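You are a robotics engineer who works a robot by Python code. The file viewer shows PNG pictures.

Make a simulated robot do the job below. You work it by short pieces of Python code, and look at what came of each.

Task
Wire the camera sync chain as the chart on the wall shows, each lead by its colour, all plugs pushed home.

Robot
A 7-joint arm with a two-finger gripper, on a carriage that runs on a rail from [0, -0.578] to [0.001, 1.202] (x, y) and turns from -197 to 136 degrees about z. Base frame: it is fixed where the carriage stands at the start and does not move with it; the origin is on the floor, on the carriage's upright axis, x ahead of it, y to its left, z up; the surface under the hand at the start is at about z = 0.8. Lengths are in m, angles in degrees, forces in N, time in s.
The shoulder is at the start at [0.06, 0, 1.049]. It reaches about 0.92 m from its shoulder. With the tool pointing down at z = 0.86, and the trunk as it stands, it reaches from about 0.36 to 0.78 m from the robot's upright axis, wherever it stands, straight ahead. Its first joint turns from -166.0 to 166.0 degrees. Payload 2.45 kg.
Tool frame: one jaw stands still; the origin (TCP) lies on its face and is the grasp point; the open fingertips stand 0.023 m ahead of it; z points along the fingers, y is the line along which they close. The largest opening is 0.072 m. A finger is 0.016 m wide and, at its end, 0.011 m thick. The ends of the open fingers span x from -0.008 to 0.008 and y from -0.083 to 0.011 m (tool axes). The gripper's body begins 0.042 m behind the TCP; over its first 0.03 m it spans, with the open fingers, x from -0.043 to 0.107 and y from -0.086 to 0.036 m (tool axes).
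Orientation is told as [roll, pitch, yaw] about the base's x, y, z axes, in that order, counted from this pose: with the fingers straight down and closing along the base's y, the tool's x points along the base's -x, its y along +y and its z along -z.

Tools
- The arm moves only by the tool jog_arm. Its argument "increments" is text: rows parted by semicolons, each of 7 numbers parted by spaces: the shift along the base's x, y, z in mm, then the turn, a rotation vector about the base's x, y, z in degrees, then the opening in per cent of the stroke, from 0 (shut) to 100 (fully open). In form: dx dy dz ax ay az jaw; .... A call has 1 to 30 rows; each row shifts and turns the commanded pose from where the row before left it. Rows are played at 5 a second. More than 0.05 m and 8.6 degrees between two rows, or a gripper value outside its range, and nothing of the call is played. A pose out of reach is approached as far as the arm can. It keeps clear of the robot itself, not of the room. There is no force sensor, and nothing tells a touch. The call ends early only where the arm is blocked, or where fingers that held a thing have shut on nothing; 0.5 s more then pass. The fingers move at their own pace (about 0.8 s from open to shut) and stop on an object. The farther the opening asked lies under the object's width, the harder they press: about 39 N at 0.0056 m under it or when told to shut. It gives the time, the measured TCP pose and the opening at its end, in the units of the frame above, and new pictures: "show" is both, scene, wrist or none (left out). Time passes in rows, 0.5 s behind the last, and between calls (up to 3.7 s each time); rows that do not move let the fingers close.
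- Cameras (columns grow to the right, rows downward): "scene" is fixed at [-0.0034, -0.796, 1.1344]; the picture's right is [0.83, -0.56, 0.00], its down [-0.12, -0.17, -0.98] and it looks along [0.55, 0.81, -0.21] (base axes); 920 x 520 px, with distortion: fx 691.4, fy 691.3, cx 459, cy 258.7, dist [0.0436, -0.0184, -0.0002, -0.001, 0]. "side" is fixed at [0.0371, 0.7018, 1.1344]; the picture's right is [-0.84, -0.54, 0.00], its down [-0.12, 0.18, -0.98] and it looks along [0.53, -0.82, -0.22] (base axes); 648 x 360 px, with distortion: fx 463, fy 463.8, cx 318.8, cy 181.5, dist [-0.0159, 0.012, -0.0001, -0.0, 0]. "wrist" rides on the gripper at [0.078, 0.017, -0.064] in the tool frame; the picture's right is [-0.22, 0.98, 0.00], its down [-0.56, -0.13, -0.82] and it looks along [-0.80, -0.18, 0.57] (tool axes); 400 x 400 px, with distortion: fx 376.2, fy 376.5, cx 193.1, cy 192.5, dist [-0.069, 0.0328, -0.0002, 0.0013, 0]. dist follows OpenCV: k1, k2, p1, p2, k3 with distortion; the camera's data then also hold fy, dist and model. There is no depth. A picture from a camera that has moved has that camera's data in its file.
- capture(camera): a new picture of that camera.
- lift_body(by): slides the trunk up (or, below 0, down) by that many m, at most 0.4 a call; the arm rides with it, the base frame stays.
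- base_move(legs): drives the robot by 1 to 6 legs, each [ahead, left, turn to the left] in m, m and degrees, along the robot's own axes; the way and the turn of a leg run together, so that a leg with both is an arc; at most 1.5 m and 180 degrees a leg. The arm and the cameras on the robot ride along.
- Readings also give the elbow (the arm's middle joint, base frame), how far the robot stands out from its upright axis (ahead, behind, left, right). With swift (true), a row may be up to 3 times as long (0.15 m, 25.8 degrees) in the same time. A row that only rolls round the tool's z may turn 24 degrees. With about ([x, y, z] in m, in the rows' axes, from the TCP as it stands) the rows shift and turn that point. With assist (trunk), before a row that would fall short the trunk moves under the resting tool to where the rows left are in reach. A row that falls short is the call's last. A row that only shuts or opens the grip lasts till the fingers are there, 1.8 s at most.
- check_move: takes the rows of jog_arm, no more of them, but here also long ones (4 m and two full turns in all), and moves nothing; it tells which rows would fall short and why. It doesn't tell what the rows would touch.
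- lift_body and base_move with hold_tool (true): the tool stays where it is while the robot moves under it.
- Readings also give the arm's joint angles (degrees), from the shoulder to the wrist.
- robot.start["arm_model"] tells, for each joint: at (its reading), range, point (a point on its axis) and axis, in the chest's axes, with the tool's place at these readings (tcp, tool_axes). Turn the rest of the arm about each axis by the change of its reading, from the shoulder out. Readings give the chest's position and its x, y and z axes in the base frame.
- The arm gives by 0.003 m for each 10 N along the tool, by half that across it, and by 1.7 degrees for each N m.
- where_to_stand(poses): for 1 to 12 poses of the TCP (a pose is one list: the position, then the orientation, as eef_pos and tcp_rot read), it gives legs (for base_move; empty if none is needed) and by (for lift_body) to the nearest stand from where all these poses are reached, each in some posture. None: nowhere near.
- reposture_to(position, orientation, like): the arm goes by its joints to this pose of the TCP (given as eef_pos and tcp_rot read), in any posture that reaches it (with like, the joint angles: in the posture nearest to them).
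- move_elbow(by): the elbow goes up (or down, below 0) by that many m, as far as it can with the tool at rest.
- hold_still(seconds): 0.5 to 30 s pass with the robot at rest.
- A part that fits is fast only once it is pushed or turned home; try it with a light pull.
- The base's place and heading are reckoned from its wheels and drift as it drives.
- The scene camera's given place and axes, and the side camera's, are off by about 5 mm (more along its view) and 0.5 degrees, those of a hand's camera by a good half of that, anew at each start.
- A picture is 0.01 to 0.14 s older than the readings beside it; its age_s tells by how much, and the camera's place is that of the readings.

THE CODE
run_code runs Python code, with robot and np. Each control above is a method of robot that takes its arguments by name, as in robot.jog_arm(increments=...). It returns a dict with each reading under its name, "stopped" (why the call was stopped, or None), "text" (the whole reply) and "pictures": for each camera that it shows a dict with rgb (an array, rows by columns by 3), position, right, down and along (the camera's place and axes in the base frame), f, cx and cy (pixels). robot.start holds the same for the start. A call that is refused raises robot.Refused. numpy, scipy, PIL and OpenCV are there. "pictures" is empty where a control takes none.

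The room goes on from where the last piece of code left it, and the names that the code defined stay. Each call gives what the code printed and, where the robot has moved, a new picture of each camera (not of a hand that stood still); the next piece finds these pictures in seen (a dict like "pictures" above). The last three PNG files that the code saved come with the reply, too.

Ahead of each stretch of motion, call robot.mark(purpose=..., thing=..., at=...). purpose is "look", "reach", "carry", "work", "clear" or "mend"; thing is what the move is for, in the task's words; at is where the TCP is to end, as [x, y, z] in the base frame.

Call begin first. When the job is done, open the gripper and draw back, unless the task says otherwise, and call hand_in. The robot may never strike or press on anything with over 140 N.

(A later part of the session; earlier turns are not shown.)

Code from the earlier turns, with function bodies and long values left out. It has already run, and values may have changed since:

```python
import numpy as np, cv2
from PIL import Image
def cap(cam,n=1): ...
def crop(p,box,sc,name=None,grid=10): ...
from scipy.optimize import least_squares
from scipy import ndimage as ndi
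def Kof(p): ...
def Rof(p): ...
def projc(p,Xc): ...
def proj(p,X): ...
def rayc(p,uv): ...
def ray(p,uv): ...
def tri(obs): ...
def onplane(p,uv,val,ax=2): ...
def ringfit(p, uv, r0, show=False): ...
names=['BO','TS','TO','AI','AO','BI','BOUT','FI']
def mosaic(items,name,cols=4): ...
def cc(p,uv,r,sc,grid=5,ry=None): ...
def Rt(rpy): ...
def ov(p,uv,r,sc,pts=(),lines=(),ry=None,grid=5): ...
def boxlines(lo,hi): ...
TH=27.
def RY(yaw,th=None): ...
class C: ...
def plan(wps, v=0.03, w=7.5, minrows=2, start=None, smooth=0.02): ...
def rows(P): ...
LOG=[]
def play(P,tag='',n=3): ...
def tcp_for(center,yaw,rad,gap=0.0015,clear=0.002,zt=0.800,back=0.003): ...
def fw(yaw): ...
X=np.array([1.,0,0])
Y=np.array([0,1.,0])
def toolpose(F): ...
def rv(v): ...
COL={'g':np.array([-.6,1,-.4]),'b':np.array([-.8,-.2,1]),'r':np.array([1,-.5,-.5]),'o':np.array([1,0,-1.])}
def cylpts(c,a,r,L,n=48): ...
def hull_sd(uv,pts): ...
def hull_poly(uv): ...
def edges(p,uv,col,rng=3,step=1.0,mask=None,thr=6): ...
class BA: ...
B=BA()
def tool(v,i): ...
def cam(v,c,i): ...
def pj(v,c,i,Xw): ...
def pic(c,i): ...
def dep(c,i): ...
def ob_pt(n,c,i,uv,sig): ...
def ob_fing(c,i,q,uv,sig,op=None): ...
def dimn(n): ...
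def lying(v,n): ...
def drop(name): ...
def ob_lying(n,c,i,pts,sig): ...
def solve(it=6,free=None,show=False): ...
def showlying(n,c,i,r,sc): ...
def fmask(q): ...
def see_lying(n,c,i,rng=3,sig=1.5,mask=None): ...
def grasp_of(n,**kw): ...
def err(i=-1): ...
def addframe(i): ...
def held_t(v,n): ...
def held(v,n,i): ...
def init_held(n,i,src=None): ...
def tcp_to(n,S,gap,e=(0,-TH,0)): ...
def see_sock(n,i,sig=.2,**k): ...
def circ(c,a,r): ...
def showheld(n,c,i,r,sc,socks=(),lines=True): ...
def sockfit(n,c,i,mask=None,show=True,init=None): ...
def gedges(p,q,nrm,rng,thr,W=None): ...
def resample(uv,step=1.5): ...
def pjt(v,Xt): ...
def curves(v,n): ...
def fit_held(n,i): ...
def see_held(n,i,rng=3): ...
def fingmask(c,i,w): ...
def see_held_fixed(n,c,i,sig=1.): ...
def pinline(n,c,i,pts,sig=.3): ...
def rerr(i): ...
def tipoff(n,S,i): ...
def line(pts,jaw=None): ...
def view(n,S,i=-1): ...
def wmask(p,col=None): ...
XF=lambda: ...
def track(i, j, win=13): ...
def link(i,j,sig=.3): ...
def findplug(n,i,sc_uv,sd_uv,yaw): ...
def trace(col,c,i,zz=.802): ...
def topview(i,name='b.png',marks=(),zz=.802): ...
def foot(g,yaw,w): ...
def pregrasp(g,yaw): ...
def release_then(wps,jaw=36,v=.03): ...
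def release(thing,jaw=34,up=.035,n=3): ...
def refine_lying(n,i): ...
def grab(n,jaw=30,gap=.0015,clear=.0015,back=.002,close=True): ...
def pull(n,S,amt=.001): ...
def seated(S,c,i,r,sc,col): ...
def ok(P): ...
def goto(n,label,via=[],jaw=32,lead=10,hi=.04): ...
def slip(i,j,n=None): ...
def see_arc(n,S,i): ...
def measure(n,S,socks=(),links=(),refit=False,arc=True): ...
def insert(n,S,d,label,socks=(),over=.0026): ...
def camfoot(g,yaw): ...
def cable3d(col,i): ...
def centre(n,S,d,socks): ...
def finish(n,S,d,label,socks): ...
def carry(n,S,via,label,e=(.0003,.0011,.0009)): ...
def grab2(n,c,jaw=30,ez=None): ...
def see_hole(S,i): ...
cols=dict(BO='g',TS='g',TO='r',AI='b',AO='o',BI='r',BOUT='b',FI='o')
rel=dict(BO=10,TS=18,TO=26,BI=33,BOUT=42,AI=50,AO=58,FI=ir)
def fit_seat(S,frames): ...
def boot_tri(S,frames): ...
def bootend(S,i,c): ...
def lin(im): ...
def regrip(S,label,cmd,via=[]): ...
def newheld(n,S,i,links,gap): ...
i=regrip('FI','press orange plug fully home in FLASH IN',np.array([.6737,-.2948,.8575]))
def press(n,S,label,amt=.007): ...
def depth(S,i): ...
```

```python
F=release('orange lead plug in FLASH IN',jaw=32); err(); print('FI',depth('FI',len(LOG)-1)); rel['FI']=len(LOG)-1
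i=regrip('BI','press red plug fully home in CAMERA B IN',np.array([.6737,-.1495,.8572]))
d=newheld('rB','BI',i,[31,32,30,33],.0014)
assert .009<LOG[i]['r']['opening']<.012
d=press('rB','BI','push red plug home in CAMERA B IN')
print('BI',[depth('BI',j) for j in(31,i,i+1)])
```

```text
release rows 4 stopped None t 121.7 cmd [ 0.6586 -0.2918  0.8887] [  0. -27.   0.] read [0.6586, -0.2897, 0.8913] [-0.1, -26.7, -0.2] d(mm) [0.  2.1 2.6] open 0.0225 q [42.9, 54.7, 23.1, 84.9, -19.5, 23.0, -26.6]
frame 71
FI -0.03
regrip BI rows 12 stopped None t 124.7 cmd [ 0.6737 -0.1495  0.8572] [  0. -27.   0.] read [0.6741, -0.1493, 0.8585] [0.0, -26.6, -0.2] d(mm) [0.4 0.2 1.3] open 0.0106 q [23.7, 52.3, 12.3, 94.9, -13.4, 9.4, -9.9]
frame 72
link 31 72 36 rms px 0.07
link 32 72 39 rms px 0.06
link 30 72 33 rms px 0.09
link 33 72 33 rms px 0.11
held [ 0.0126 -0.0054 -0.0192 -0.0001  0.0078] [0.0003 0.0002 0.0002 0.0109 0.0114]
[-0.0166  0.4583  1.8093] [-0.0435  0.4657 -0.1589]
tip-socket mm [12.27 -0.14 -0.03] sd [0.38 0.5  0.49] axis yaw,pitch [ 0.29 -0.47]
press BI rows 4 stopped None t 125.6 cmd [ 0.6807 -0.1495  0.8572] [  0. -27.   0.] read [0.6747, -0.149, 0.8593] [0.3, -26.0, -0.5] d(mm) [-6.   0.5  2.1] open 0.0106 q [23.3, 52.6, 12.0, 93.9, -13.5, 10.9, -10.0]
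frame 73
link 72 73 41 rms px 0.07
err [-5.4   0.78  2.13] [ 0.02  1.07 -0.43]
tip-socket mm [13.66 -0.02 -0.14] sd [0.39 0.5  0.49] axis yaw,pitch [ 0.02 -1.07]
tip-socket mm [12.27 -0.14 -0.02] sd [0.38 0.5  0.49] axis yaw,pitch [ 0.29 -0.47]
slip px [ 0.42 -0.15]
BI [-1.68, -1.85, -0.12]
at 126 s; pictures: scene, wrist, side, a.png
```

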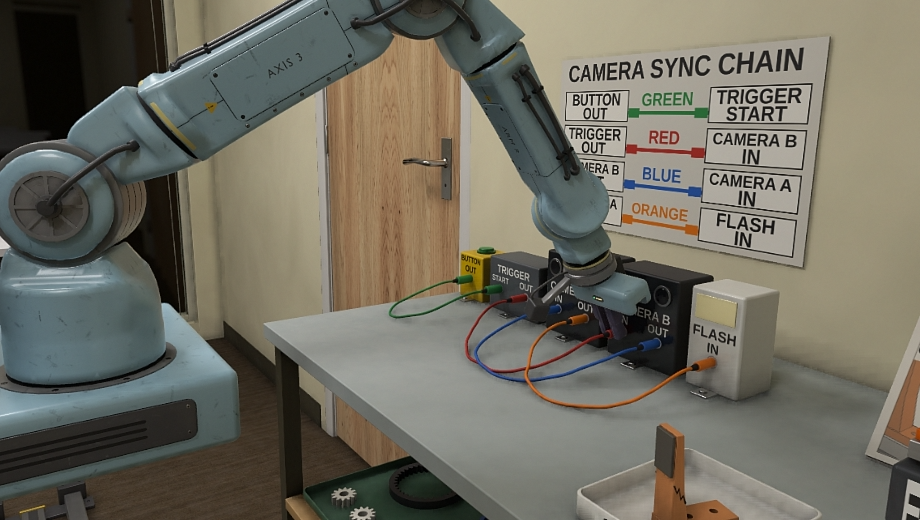

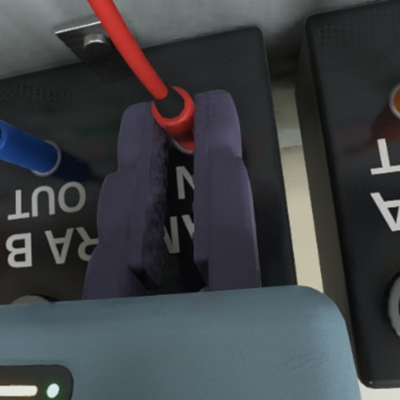

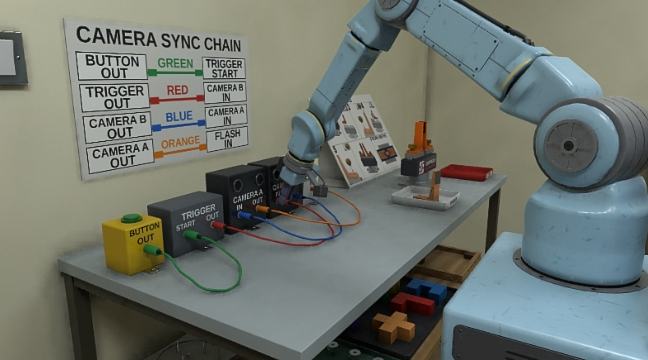

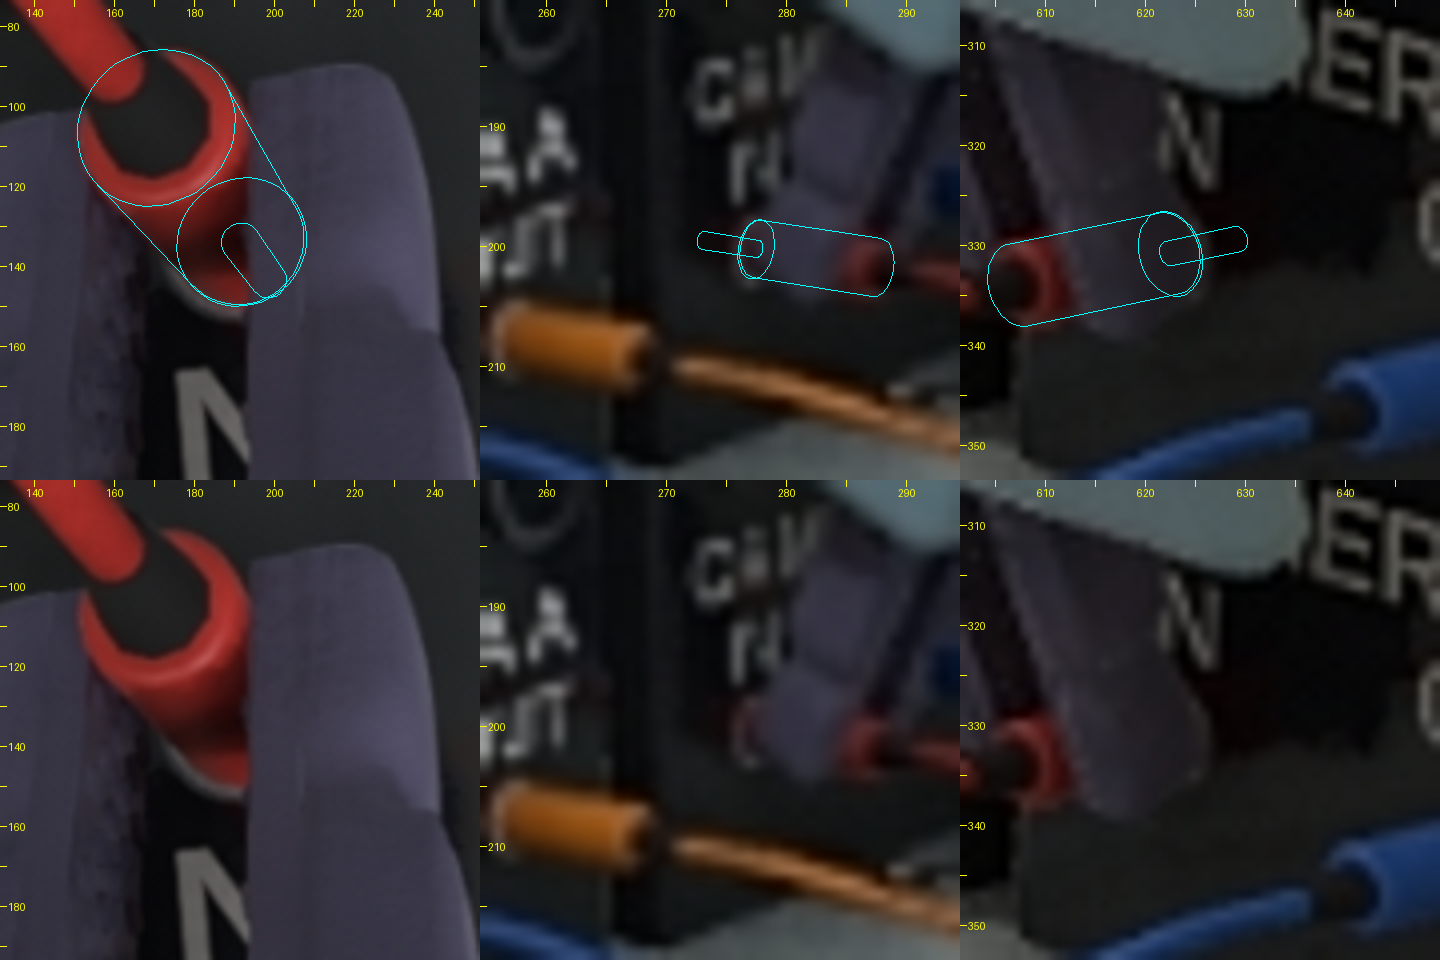

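```python
mv=pull('rB','BI',.0012); print('BI',depth('BI',len(LOG)-1)); assert mv<.0005
F=release('red lead plug in CAMERA B IN',jaw=32); err(); print('BI',depth('BI',len(LOG)-1)); rel['BI']=len(LOG)-1
i=regrip('TO','press red plug fully home in TRIGGER OUT',np.array([.6740,.0657,.8573]))
d=newheld('rT','TO',i,[24,25,23,26],.0009)
assert .009<LOG[i]['r']['opening']<.012
d=press('rT','TO','push red plug home in TRIGGER OUT',.0065)
print('TO',[depth('TO',j) for j in(24,i,i+1)])
```

```text
pull BI rows 3 stopped None t 126.3 cmd [ 0.6741 -0.1495  0.8572] [  0. -27.   0.] read [0.6744, -0.1491, 0.859] [0.1, -26.7, -0.3] d(mm) [0.3 0.4 1.8] open 0.0106 q [23.6, 52.4, 12.2, 94.5, -13.4, 9.7, -10.0]
frame 74
link 73 74 39 rms px 0.07
tip-socket mm [13.66 -0.03 -0.15] sd [0.38 0.5  0.49] axis yaw,pitch [ 0.04 -1.09]
tip-socket mm [13.64  0.02 -0.11] sd [0.39 0.5  0.49] axis yaw,pitch [ 0.27 -0.54]
moved back mm 0.02 err [0.9742 0.679  1.7651]
BI -0.45
release rows 4 stopped None t 127.8 cmd [ 0.6582 -0.1465  0.8884] [  0. -27.   0.] read [0.6584, -0.1463, 0.89] [0.1, -26.7, -0.3] d(mm) [0.2 0.2 1.6] open 0.0235 q [24.4, 47.5, 12.9, 98.8, -13.2, 10.4, -10.1]
frame 75
BI -0.2
regrip TO rows 14 stopped None t 131.2 cmd [0.674  0.0657 0.8573] [  0. -27.   0.] read [0.6751, 0.0669, 0.8599] [0.0, -27.1, -0.3] d(mm) [1.1 1.2 2.6] open 0.0101 q [-10.3, 50.2, -4.7, 98.8, -2.5, 4.9, 8.5]
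frame 76
link 24 76 48 rms px 0.1
link 25 76 47 rms px 0.05
link 23 76 47 rms px 0.07
link 26 76 46 rms px 0.08
held [ 0.0122 -0.0052 -0.0197  0.0026 -0.0011] [0.0003 0.0002 0.0002 0.0113 0.0112]
[0.4782 0.6195 1.9518] [-0.0039 -0.0471 -0.1617]
tip-socket mm [12.98 -0.07  0.22] sd [0.36 0.49 0.5 ] axis yaw,pitch [-0.22  0.2 ]
press TO rows 4 stopped None t 132.1 cmd [0.6805 0.0657 0.8573] [  0. -27.   0.] read [0.6763, 0.0662, 0.8605] [0.1, -26.4, -0.5] d(mm) [-4.2  0.5  3.2] open 0.0101 q [-10.3, 50.5, -4.7, 97.9, -2.8, 6.5, 8.2]
frame 77
link 76 77 47 rms px 0.14
err [-4.56  0.79  2.3 ] [-0.03  0.61 -0.44]
tip-socket mm [14.18 -0.1   0.1 ] sd [0.36 0.49 0.5 ] axis yaw,pitch [-0.5  -0.46]
tip-socket mm [13.01 -0.07  0.22] sd [0.36 0.49 0.5 ] axis yaw,pitch [-0.24  0.21]
slip px [-0.03 -0.17]
TO [-1.21, -1.24, 0.1]
at 132 s; pictures: scene, wrist, side, a.png
```

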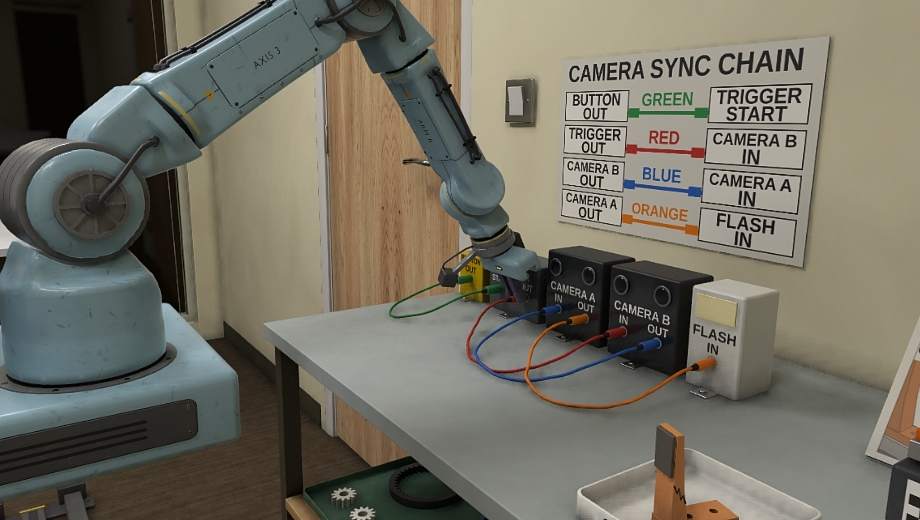

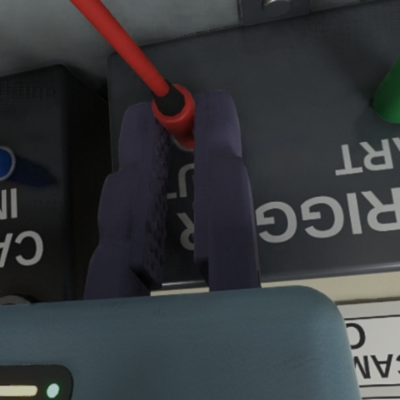

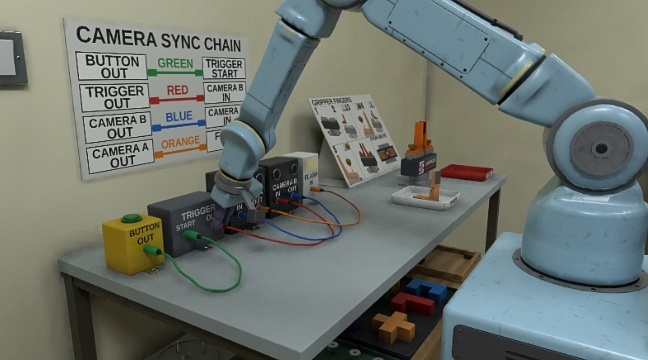

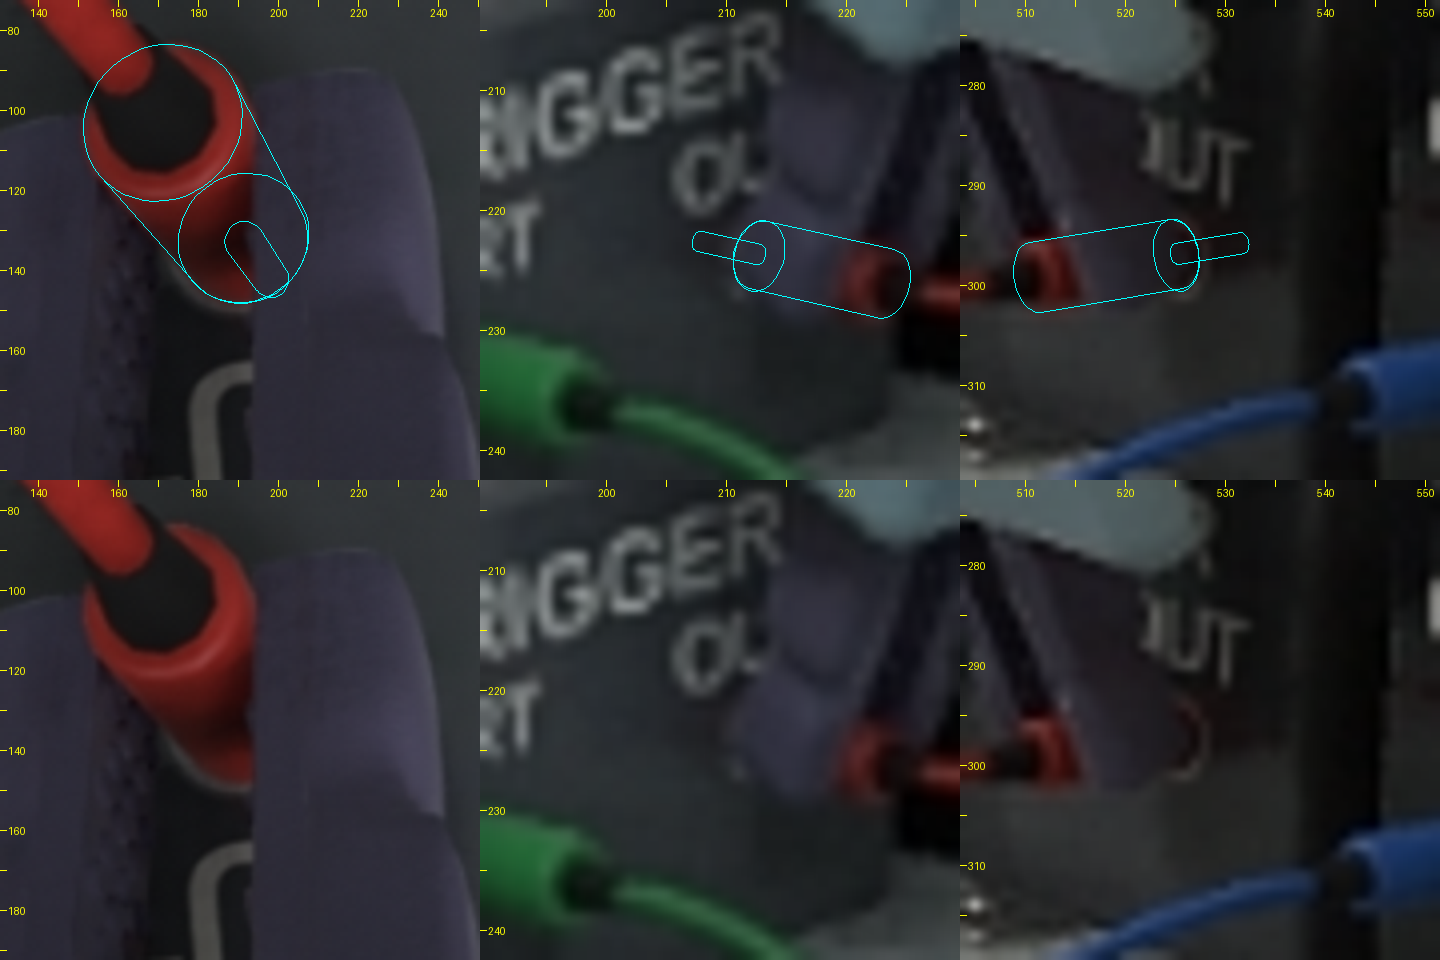

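```python
mv=pull('rT','TO',.0012); print('TO',depth('TO',len(LOG)-1)); assert mv<.0005
F=release('red lead plug in TRIGGER OUT',jaw=32); err(); i=len(LOG)-1; rel['TO']=i
for S,k in rel.items(): print(S,[depth(S,j) for j in(k-2,k-1,k,i)])
def ringgap(S,k):
    col=cols[S]
    ring=pj(B.v,'wrist',k,circ(B.v[S],X,.0072)); fr=pj(B.v,'wrist',k,circ(B.v[S],X,.0059)); full=pj(B.v,'wrist',k,cylpts(B.v[S]-X*.015,X,.0059,.03)); ax=fr.mean(0)-full.mean(0); ax/=np.linalg.norm(ax)
    s1=np.zeros(2);s2=np.zeros(2)
    for rng in(2.5,1.5):
        u,nr=resample(ring+s1,1.); m=hull_sd(full+s1,u)>1.5; e=gedges(LOG[k]['wrist'],u[m],nr[m],rng,2,(1 if S=='FI' else -1)*np.ones(3)/1.7)
        r1=least_squares(lambda s_:hull_sd(ring+s_[:2],e)-s_[2],np.r_[s1+.5,.1],loss='soft_l1').x; s1=r1[:2]
        u,nr=resample(fr+s2,1.); m=nr@ax>.05; e=gedges(LOG[k]['wrist'],u[m],nr[m],rng,3,-COL[col])
        r2=least_squares(lambda s_:hull_sd(fr+s_[:2],e)-s_[2],np.r_[s2+.5,.1],loss='soft_l1').x; s2=r2[:2]
    print(S,k,'gap mm',round(float((s1-s2)@ax/1.15),2),'width px',round(float((s1-s2)@ax+r1[2]-r2[2]),2))
for S in names[2:]: ringgap(S,rel[S])
def frontgap(S,k):
    col=cols[S]; r=.0074 if col=='g' else .0059
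    fr=pj(B.v,'wrist',k,circ(B.v[S],X,r)); ax=fr.mean(0)-pj(B.v,'wrist',k,B.v[S]-X*.015)[0]; ax/=np.linalg.norm(ax); s2=np.zeros(2)
    for rng in(2.5,1.5):
        u,nr=resample(fr+s2,1.); m=nr@ax>.05; e=gedges(LOG[k]['wrist'],u[m],nr[m],rng,3,-COL[col])
        r2=least_squares(lambda s_:hull_sd(fr+s_[:2],e)-s_[2],np.r_[s2+.5,.1],loss='soft_l1').x; s2=r2[:2]
    print(S,'front along view mm',round(float(s2@ax/1.15),2),r2.round(2))
for S in names: frontgap(S,rel[S]) if rel[S]<68 else None
mosaic([cc(LOG[rel[S]]['wrist'],(182,68),30,6,10) for S in names],'b.png',4)
```

```text
pull TO rows 3 stopped None t 132.9 cmd [0.6747 0.0657 0.8573] [  0. -27.   0.] read [0.676, 0.0661, 0.8601] [0.1, -27.0, -0.4] d(mm) [1.3 0.4 2.8] open 0.0101 q [-10.4, 50.4, -4.8, 98.5, -2.5, 5.1, 8.5]
frame 78
link 77 78 51 rms px 0.04
tip-socket mm [14.17 -0.1   0.11] sd [0.36 0.49 0.5 ] axis yaw,pitch [-0.51 -0.44]
tip-socket mm [14.2  -0.07  0.19] sd [0.37 0.49 0.5 ] axis yaw,pitch [-0.33  0.19]
moved back mm -0.03 err [0.976  0.7064 1.9419]
TO -0.21
release rows 4 stopped None t 134.4 cmd [0.6589 0.0687 0.8885] [  0. -27.   0.] read [0.6596, 0.0677, 0.8919] [0.1, -27.0, -0.4] d(mm) [ 0.7 -1.   3.4] open 0.0232 q [-11.3, 45.5, -5.4, 102.4, -2.7, 6.3, 8.3]
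frame 79
BO [-0.24, -0.2, 0.3, 0.04]
TS [-0.45, -0.57, -0.33, -0.35]
TO [0.1, -0.21, 0.13, 0.13]
BI [-0.12, -0.45, -0.2, -0.33]
BOUT [-0.6, -0.61, -0.26, -0.32]
AI [-0.47, -0.45, 0.12, -0.22]
AO [-0.48, -0.58, -0.12, -0.69]
FI [-0.16, -0.61, -0.03, 0.1]
TO 79 gap mm -0.75 width px -0.51
AI 50 gap mm -0.69 width px 0.06
AO 58 gap mm -0.62 width px 0.09
BI 75 gap mm -0.49 width px 0.12
BOUT 42 gap mm -0.53 width px 0.11
FI 71 gap mm -0.41 width px 1.13
BO front along view mm 0.21 [-0.18  0.36 -0.37]
TS front along view mm 0.15 [-0.73  0.53 -0.39]
AI front along view mm 0.54 [ 0.06  0.66 -0.67]
AO front along view mm 0.56 [ 0.06  0.68 -0.61]
BOUT front along view mm 0.5 [ 0.52  0.37 -0.48]
at 134 s; pictures: scene, wrist, side, a.png, b.png
```

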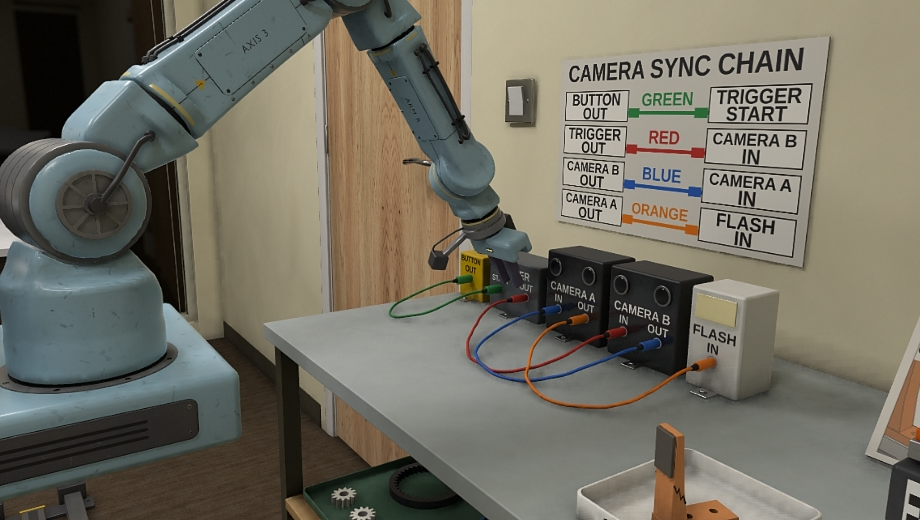

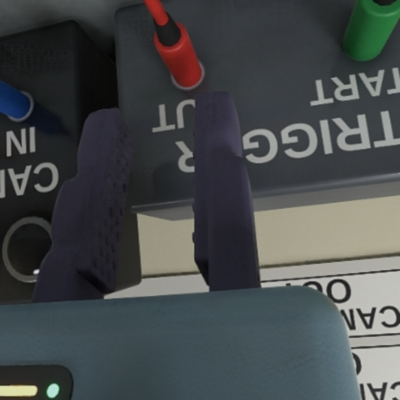

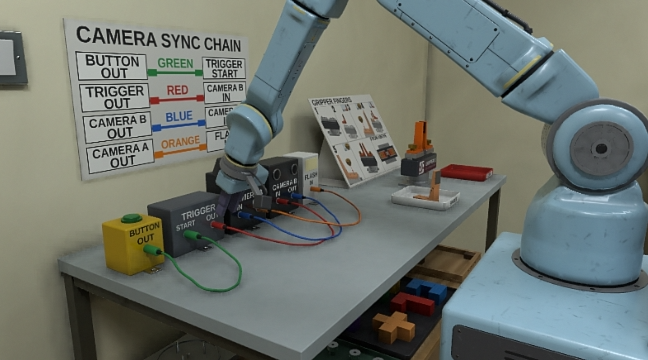

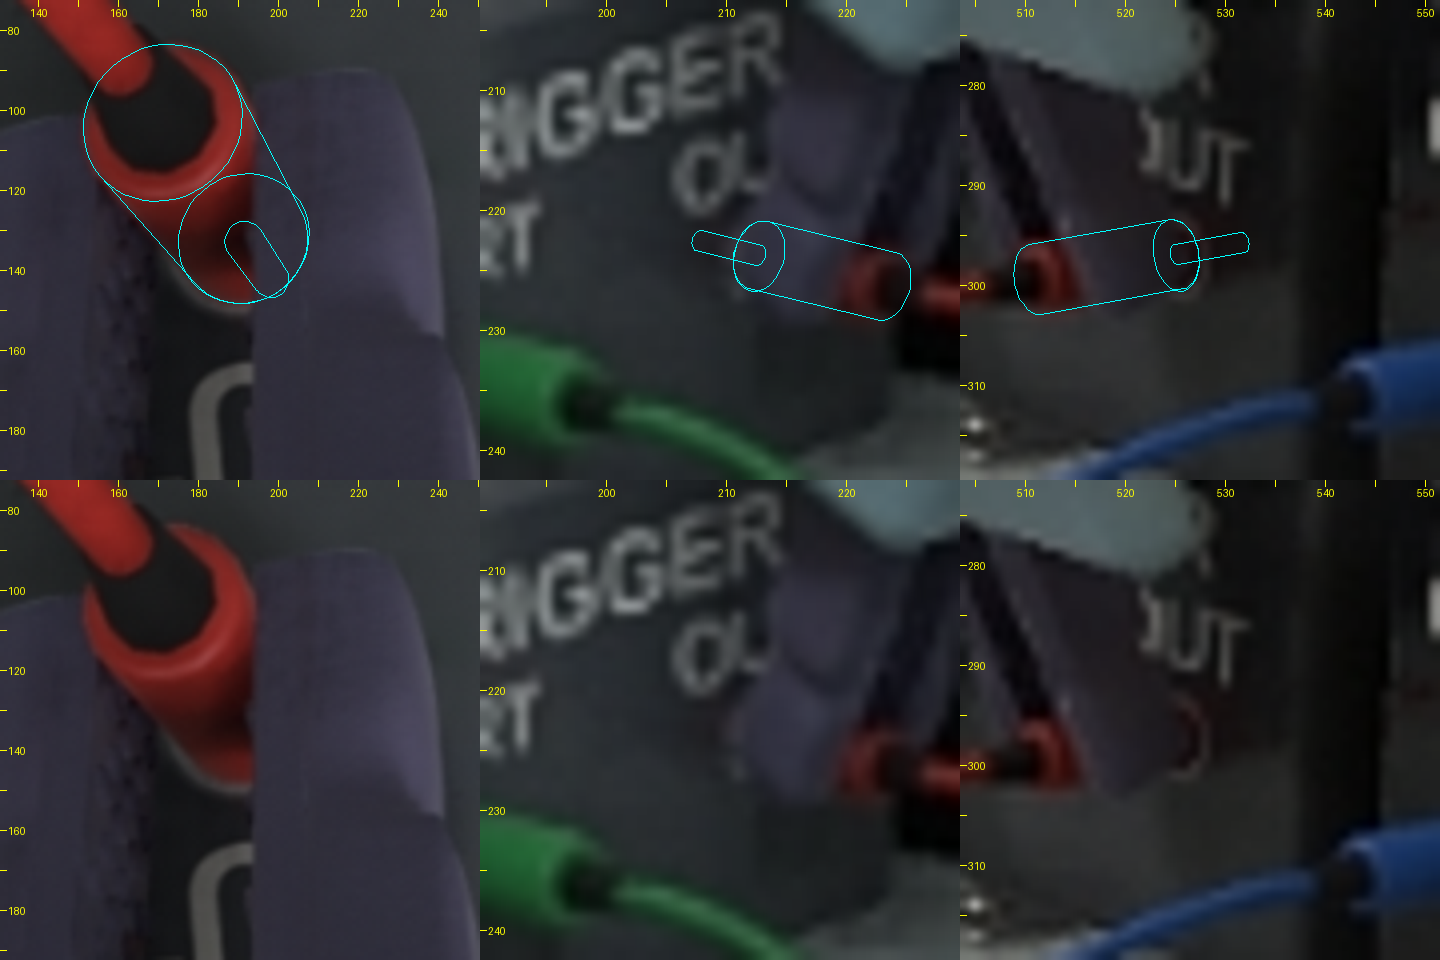

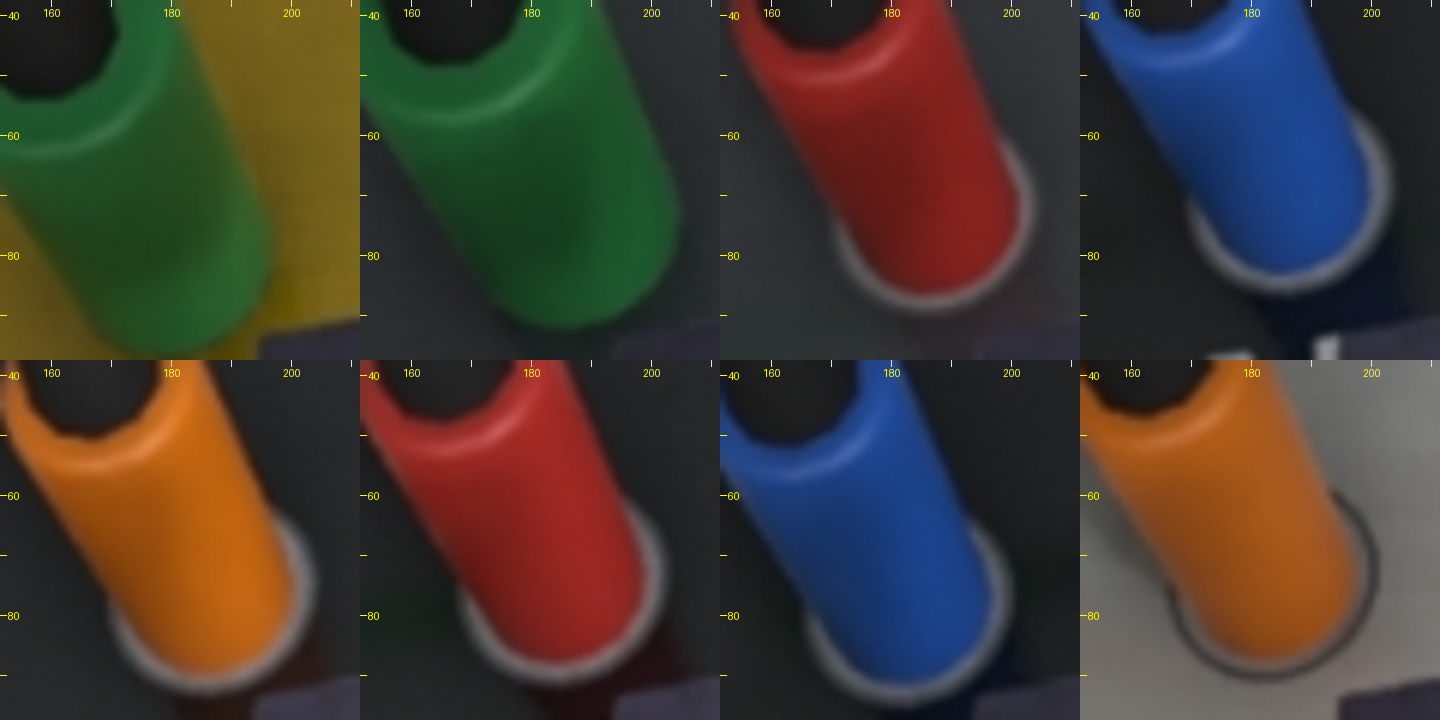

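```python
link(78,79);link(26,79);solve(2)
def green_front(S,frames):
    q=np.array([0,0,0,0,0,7.25])
    def geo(q):
        a=np.array([1,q[3]*.01,q[4]*.01]); a/=np.linalg.norm(a); return B.v[S]+q[:3]*1e-3-a*.015,a
    for it in range(3):
        c,a=geo(q);E={}
        for k in frames:
            full=pj(B.v,'wrist',k,cylpts(c,a,q[5]*1e-3,.03)); rear=pj(B.v,'wrist',k,circ(c-a*.015,a,q[5]*1e-3))
            u,nr=resample(full); m=(hull_sd(rear,u)>1)&(u[:,0]<396)&(u[:,0]>3)&(u[:,1]>3); E[k]=gedges(LOG[k]['wrist'],u[m],nr[m],2.5,2,-COL['g'])
        r=least_squares(lambda q:np.concatenate([hull_sd(pj(B.v,'wrist',k,cylpts(*geo(q),q[5]*1e-3,.03)),E[k]) for k in frames if len(E[k])]),q,loss='soft_l1'); q=r.x
    print(S,q.round(2),np.sqrt(np.mean(r.fun**2)).round(2))
green_front('TS',[18,22,23,25,26,78,79])
def gam(im): return Image.fromarray((255*(np.array(im)/255)**.6).astype(np.uint8))
mosaic([gam(cc(LOG[k]['wrist'],pj(B.v,'wrist',k,B.v[S])[0],28,8,10)) for S,k in(('TS',22),('TS',79),('TS',18),('BO',10),('BO',51),('BO',18))],'a.png',3)
```

```text
link 78 79 38 rms px 0.07
link 26 79 60 rms px 0.14
TS [-0.32 -0.32  0.07  1.32 -0.24  7.43] 0.19
at 134 s; pictures: a.png
```

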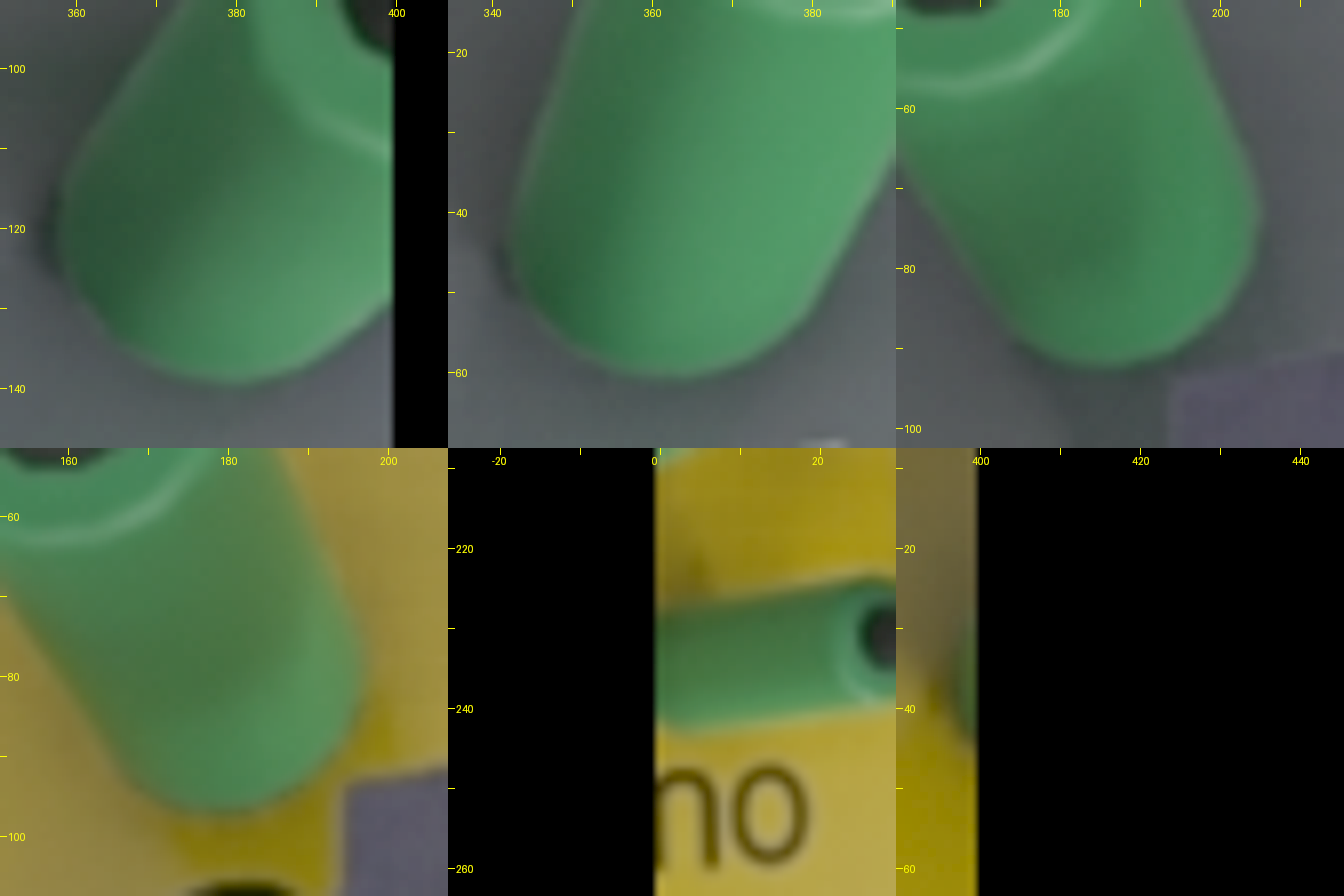

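```python
end=np.array([.54,.09,1.07])
P=plan([(end,(0,-12,0),100)]); assert ok(P)
robot.mark(purpose='clear',thing='the wired sync chain',at=end.tolist())
F=play(P,'clear',2); i=len(LOG)-1; err(i)
print({S:depth(S,i) for S in names})
crop(F['scene'],(380,230,800,430),3,'c.png',grid=0)
```

```text
clear rows 9 stopped None t 136.7 cmd [0.54 0.09 1.07] [  0. -12.   0.] read [0.5391, 0.092, 1.0728] [0.3, -12.0, -0.3] d(mm) [-0.9  2.   2.8] open 0.0697 q [-15.8, 19.5, -5.3, 108.2, -12.8, 47.1, -0.6]
frame 80
{'BO': 0.17, 'TS': -0.34, 'TO': 0.19, 'AI': 0.15, 'AO': -0.51, 'BI': -0.25, 'BOUT': -0.44, 'FI': -0.13}
at 137 s; pictures: scene, wrist, side, c.png
```

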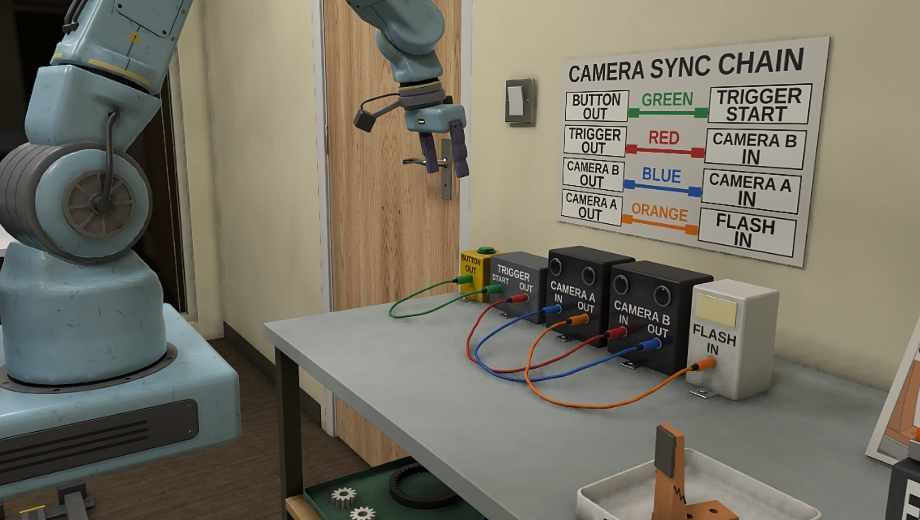

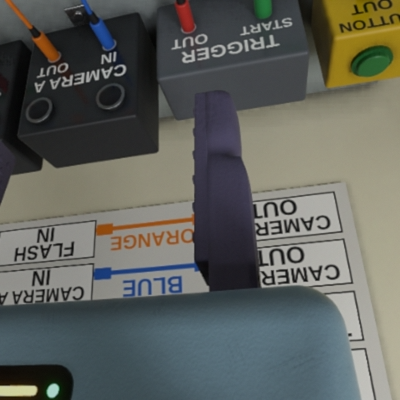

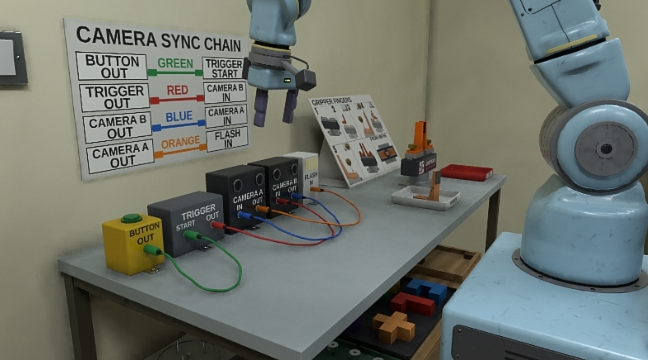

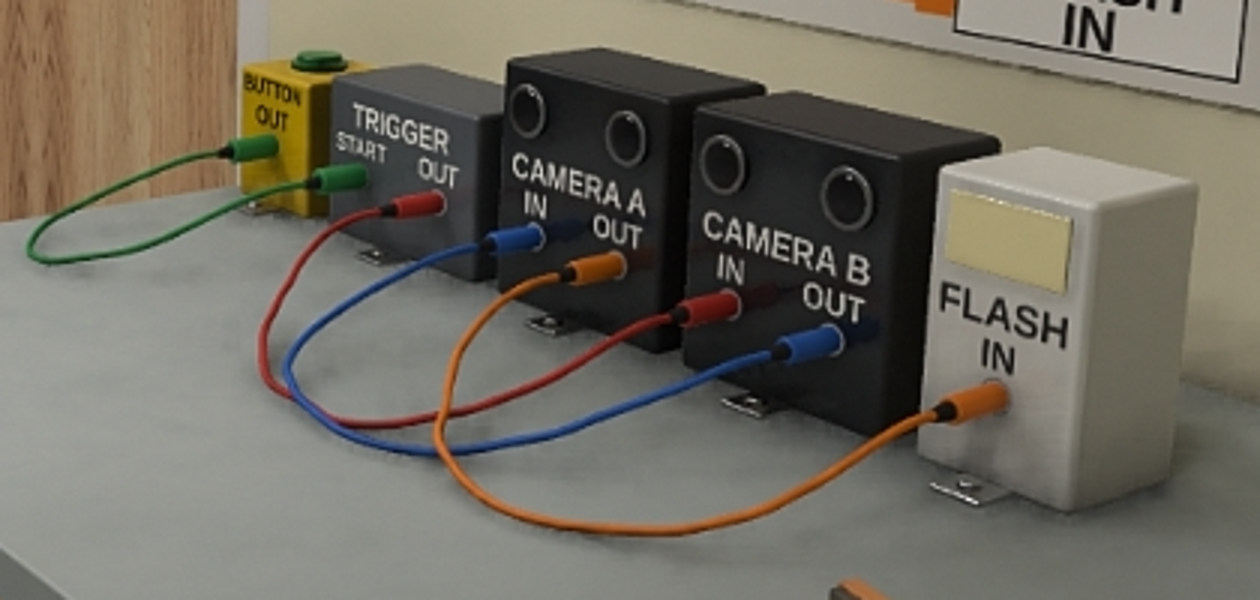

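```python
for S in ('BO','TS','AI','AO','BOUT'):
    o=[]
    for c in('scene','side'):
        u=pj(B.v,c,80,B.v[S]-X*.03)[0]; ys,xs=np.mgrid[-2:3,-5:6].astype(float); xs+=round(u[0]); ys+=round(u[1])
        a=LOG[67][c]['rgb'].astype(float).max(2); b_=LOG[80][c]['rgb'].astype(float).max(2); A0=ndi.map_coordinates(a,[ys,xs],order=1)
        r=least_squares(lambda q:(ndi.map_coordinates(b_,[ys+q[1]-1,xs+q[0]-1],order=3)*q[2]-A0).ravel(),[1.,1.,1.]); o.append((r.x[:2]-1).round(2))
    print(S,'shift px',o)
crop(LOG[80]['wrist'],(10,0,290,80),5,'a.png',grid=0)
```

```text
BO shift px [array([-0.05,  0.01]), array([0.02, 0.03])]
TS shift px [array([-0.11, -0.  ]), array([0.12, 0.04])]
AI shift px [array([ 0.05, -0.07]), array([0.02, 0.02])]
AO shift px [array([-0.01, -0.04]), array([0.11, 0.08])]
BOUT shift px [array([-0.03, -0.03]), array([-0.03, -0.04])]
at 137 s; pictures: a.png
```

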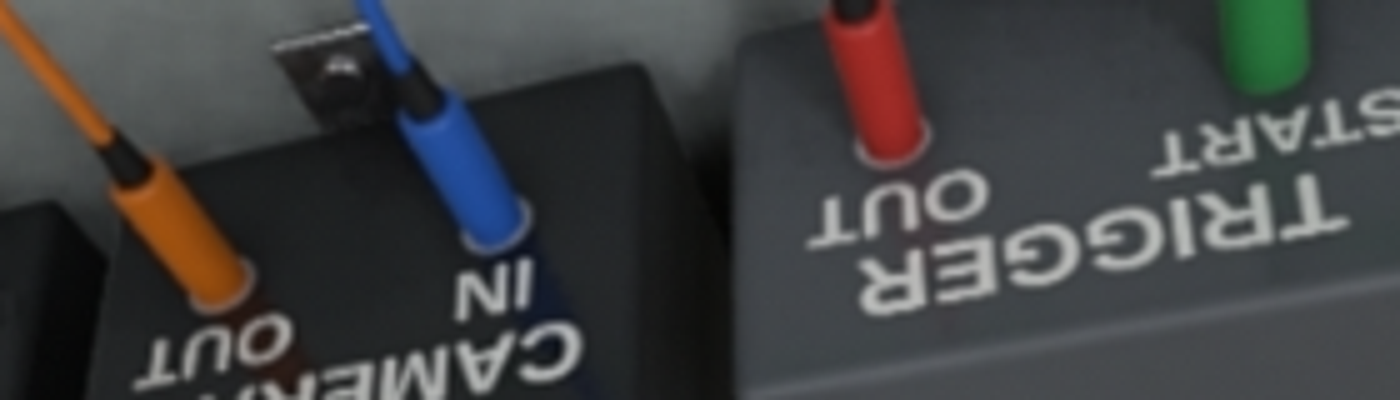

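Request:
hand_in()

```text
Handed in.
```

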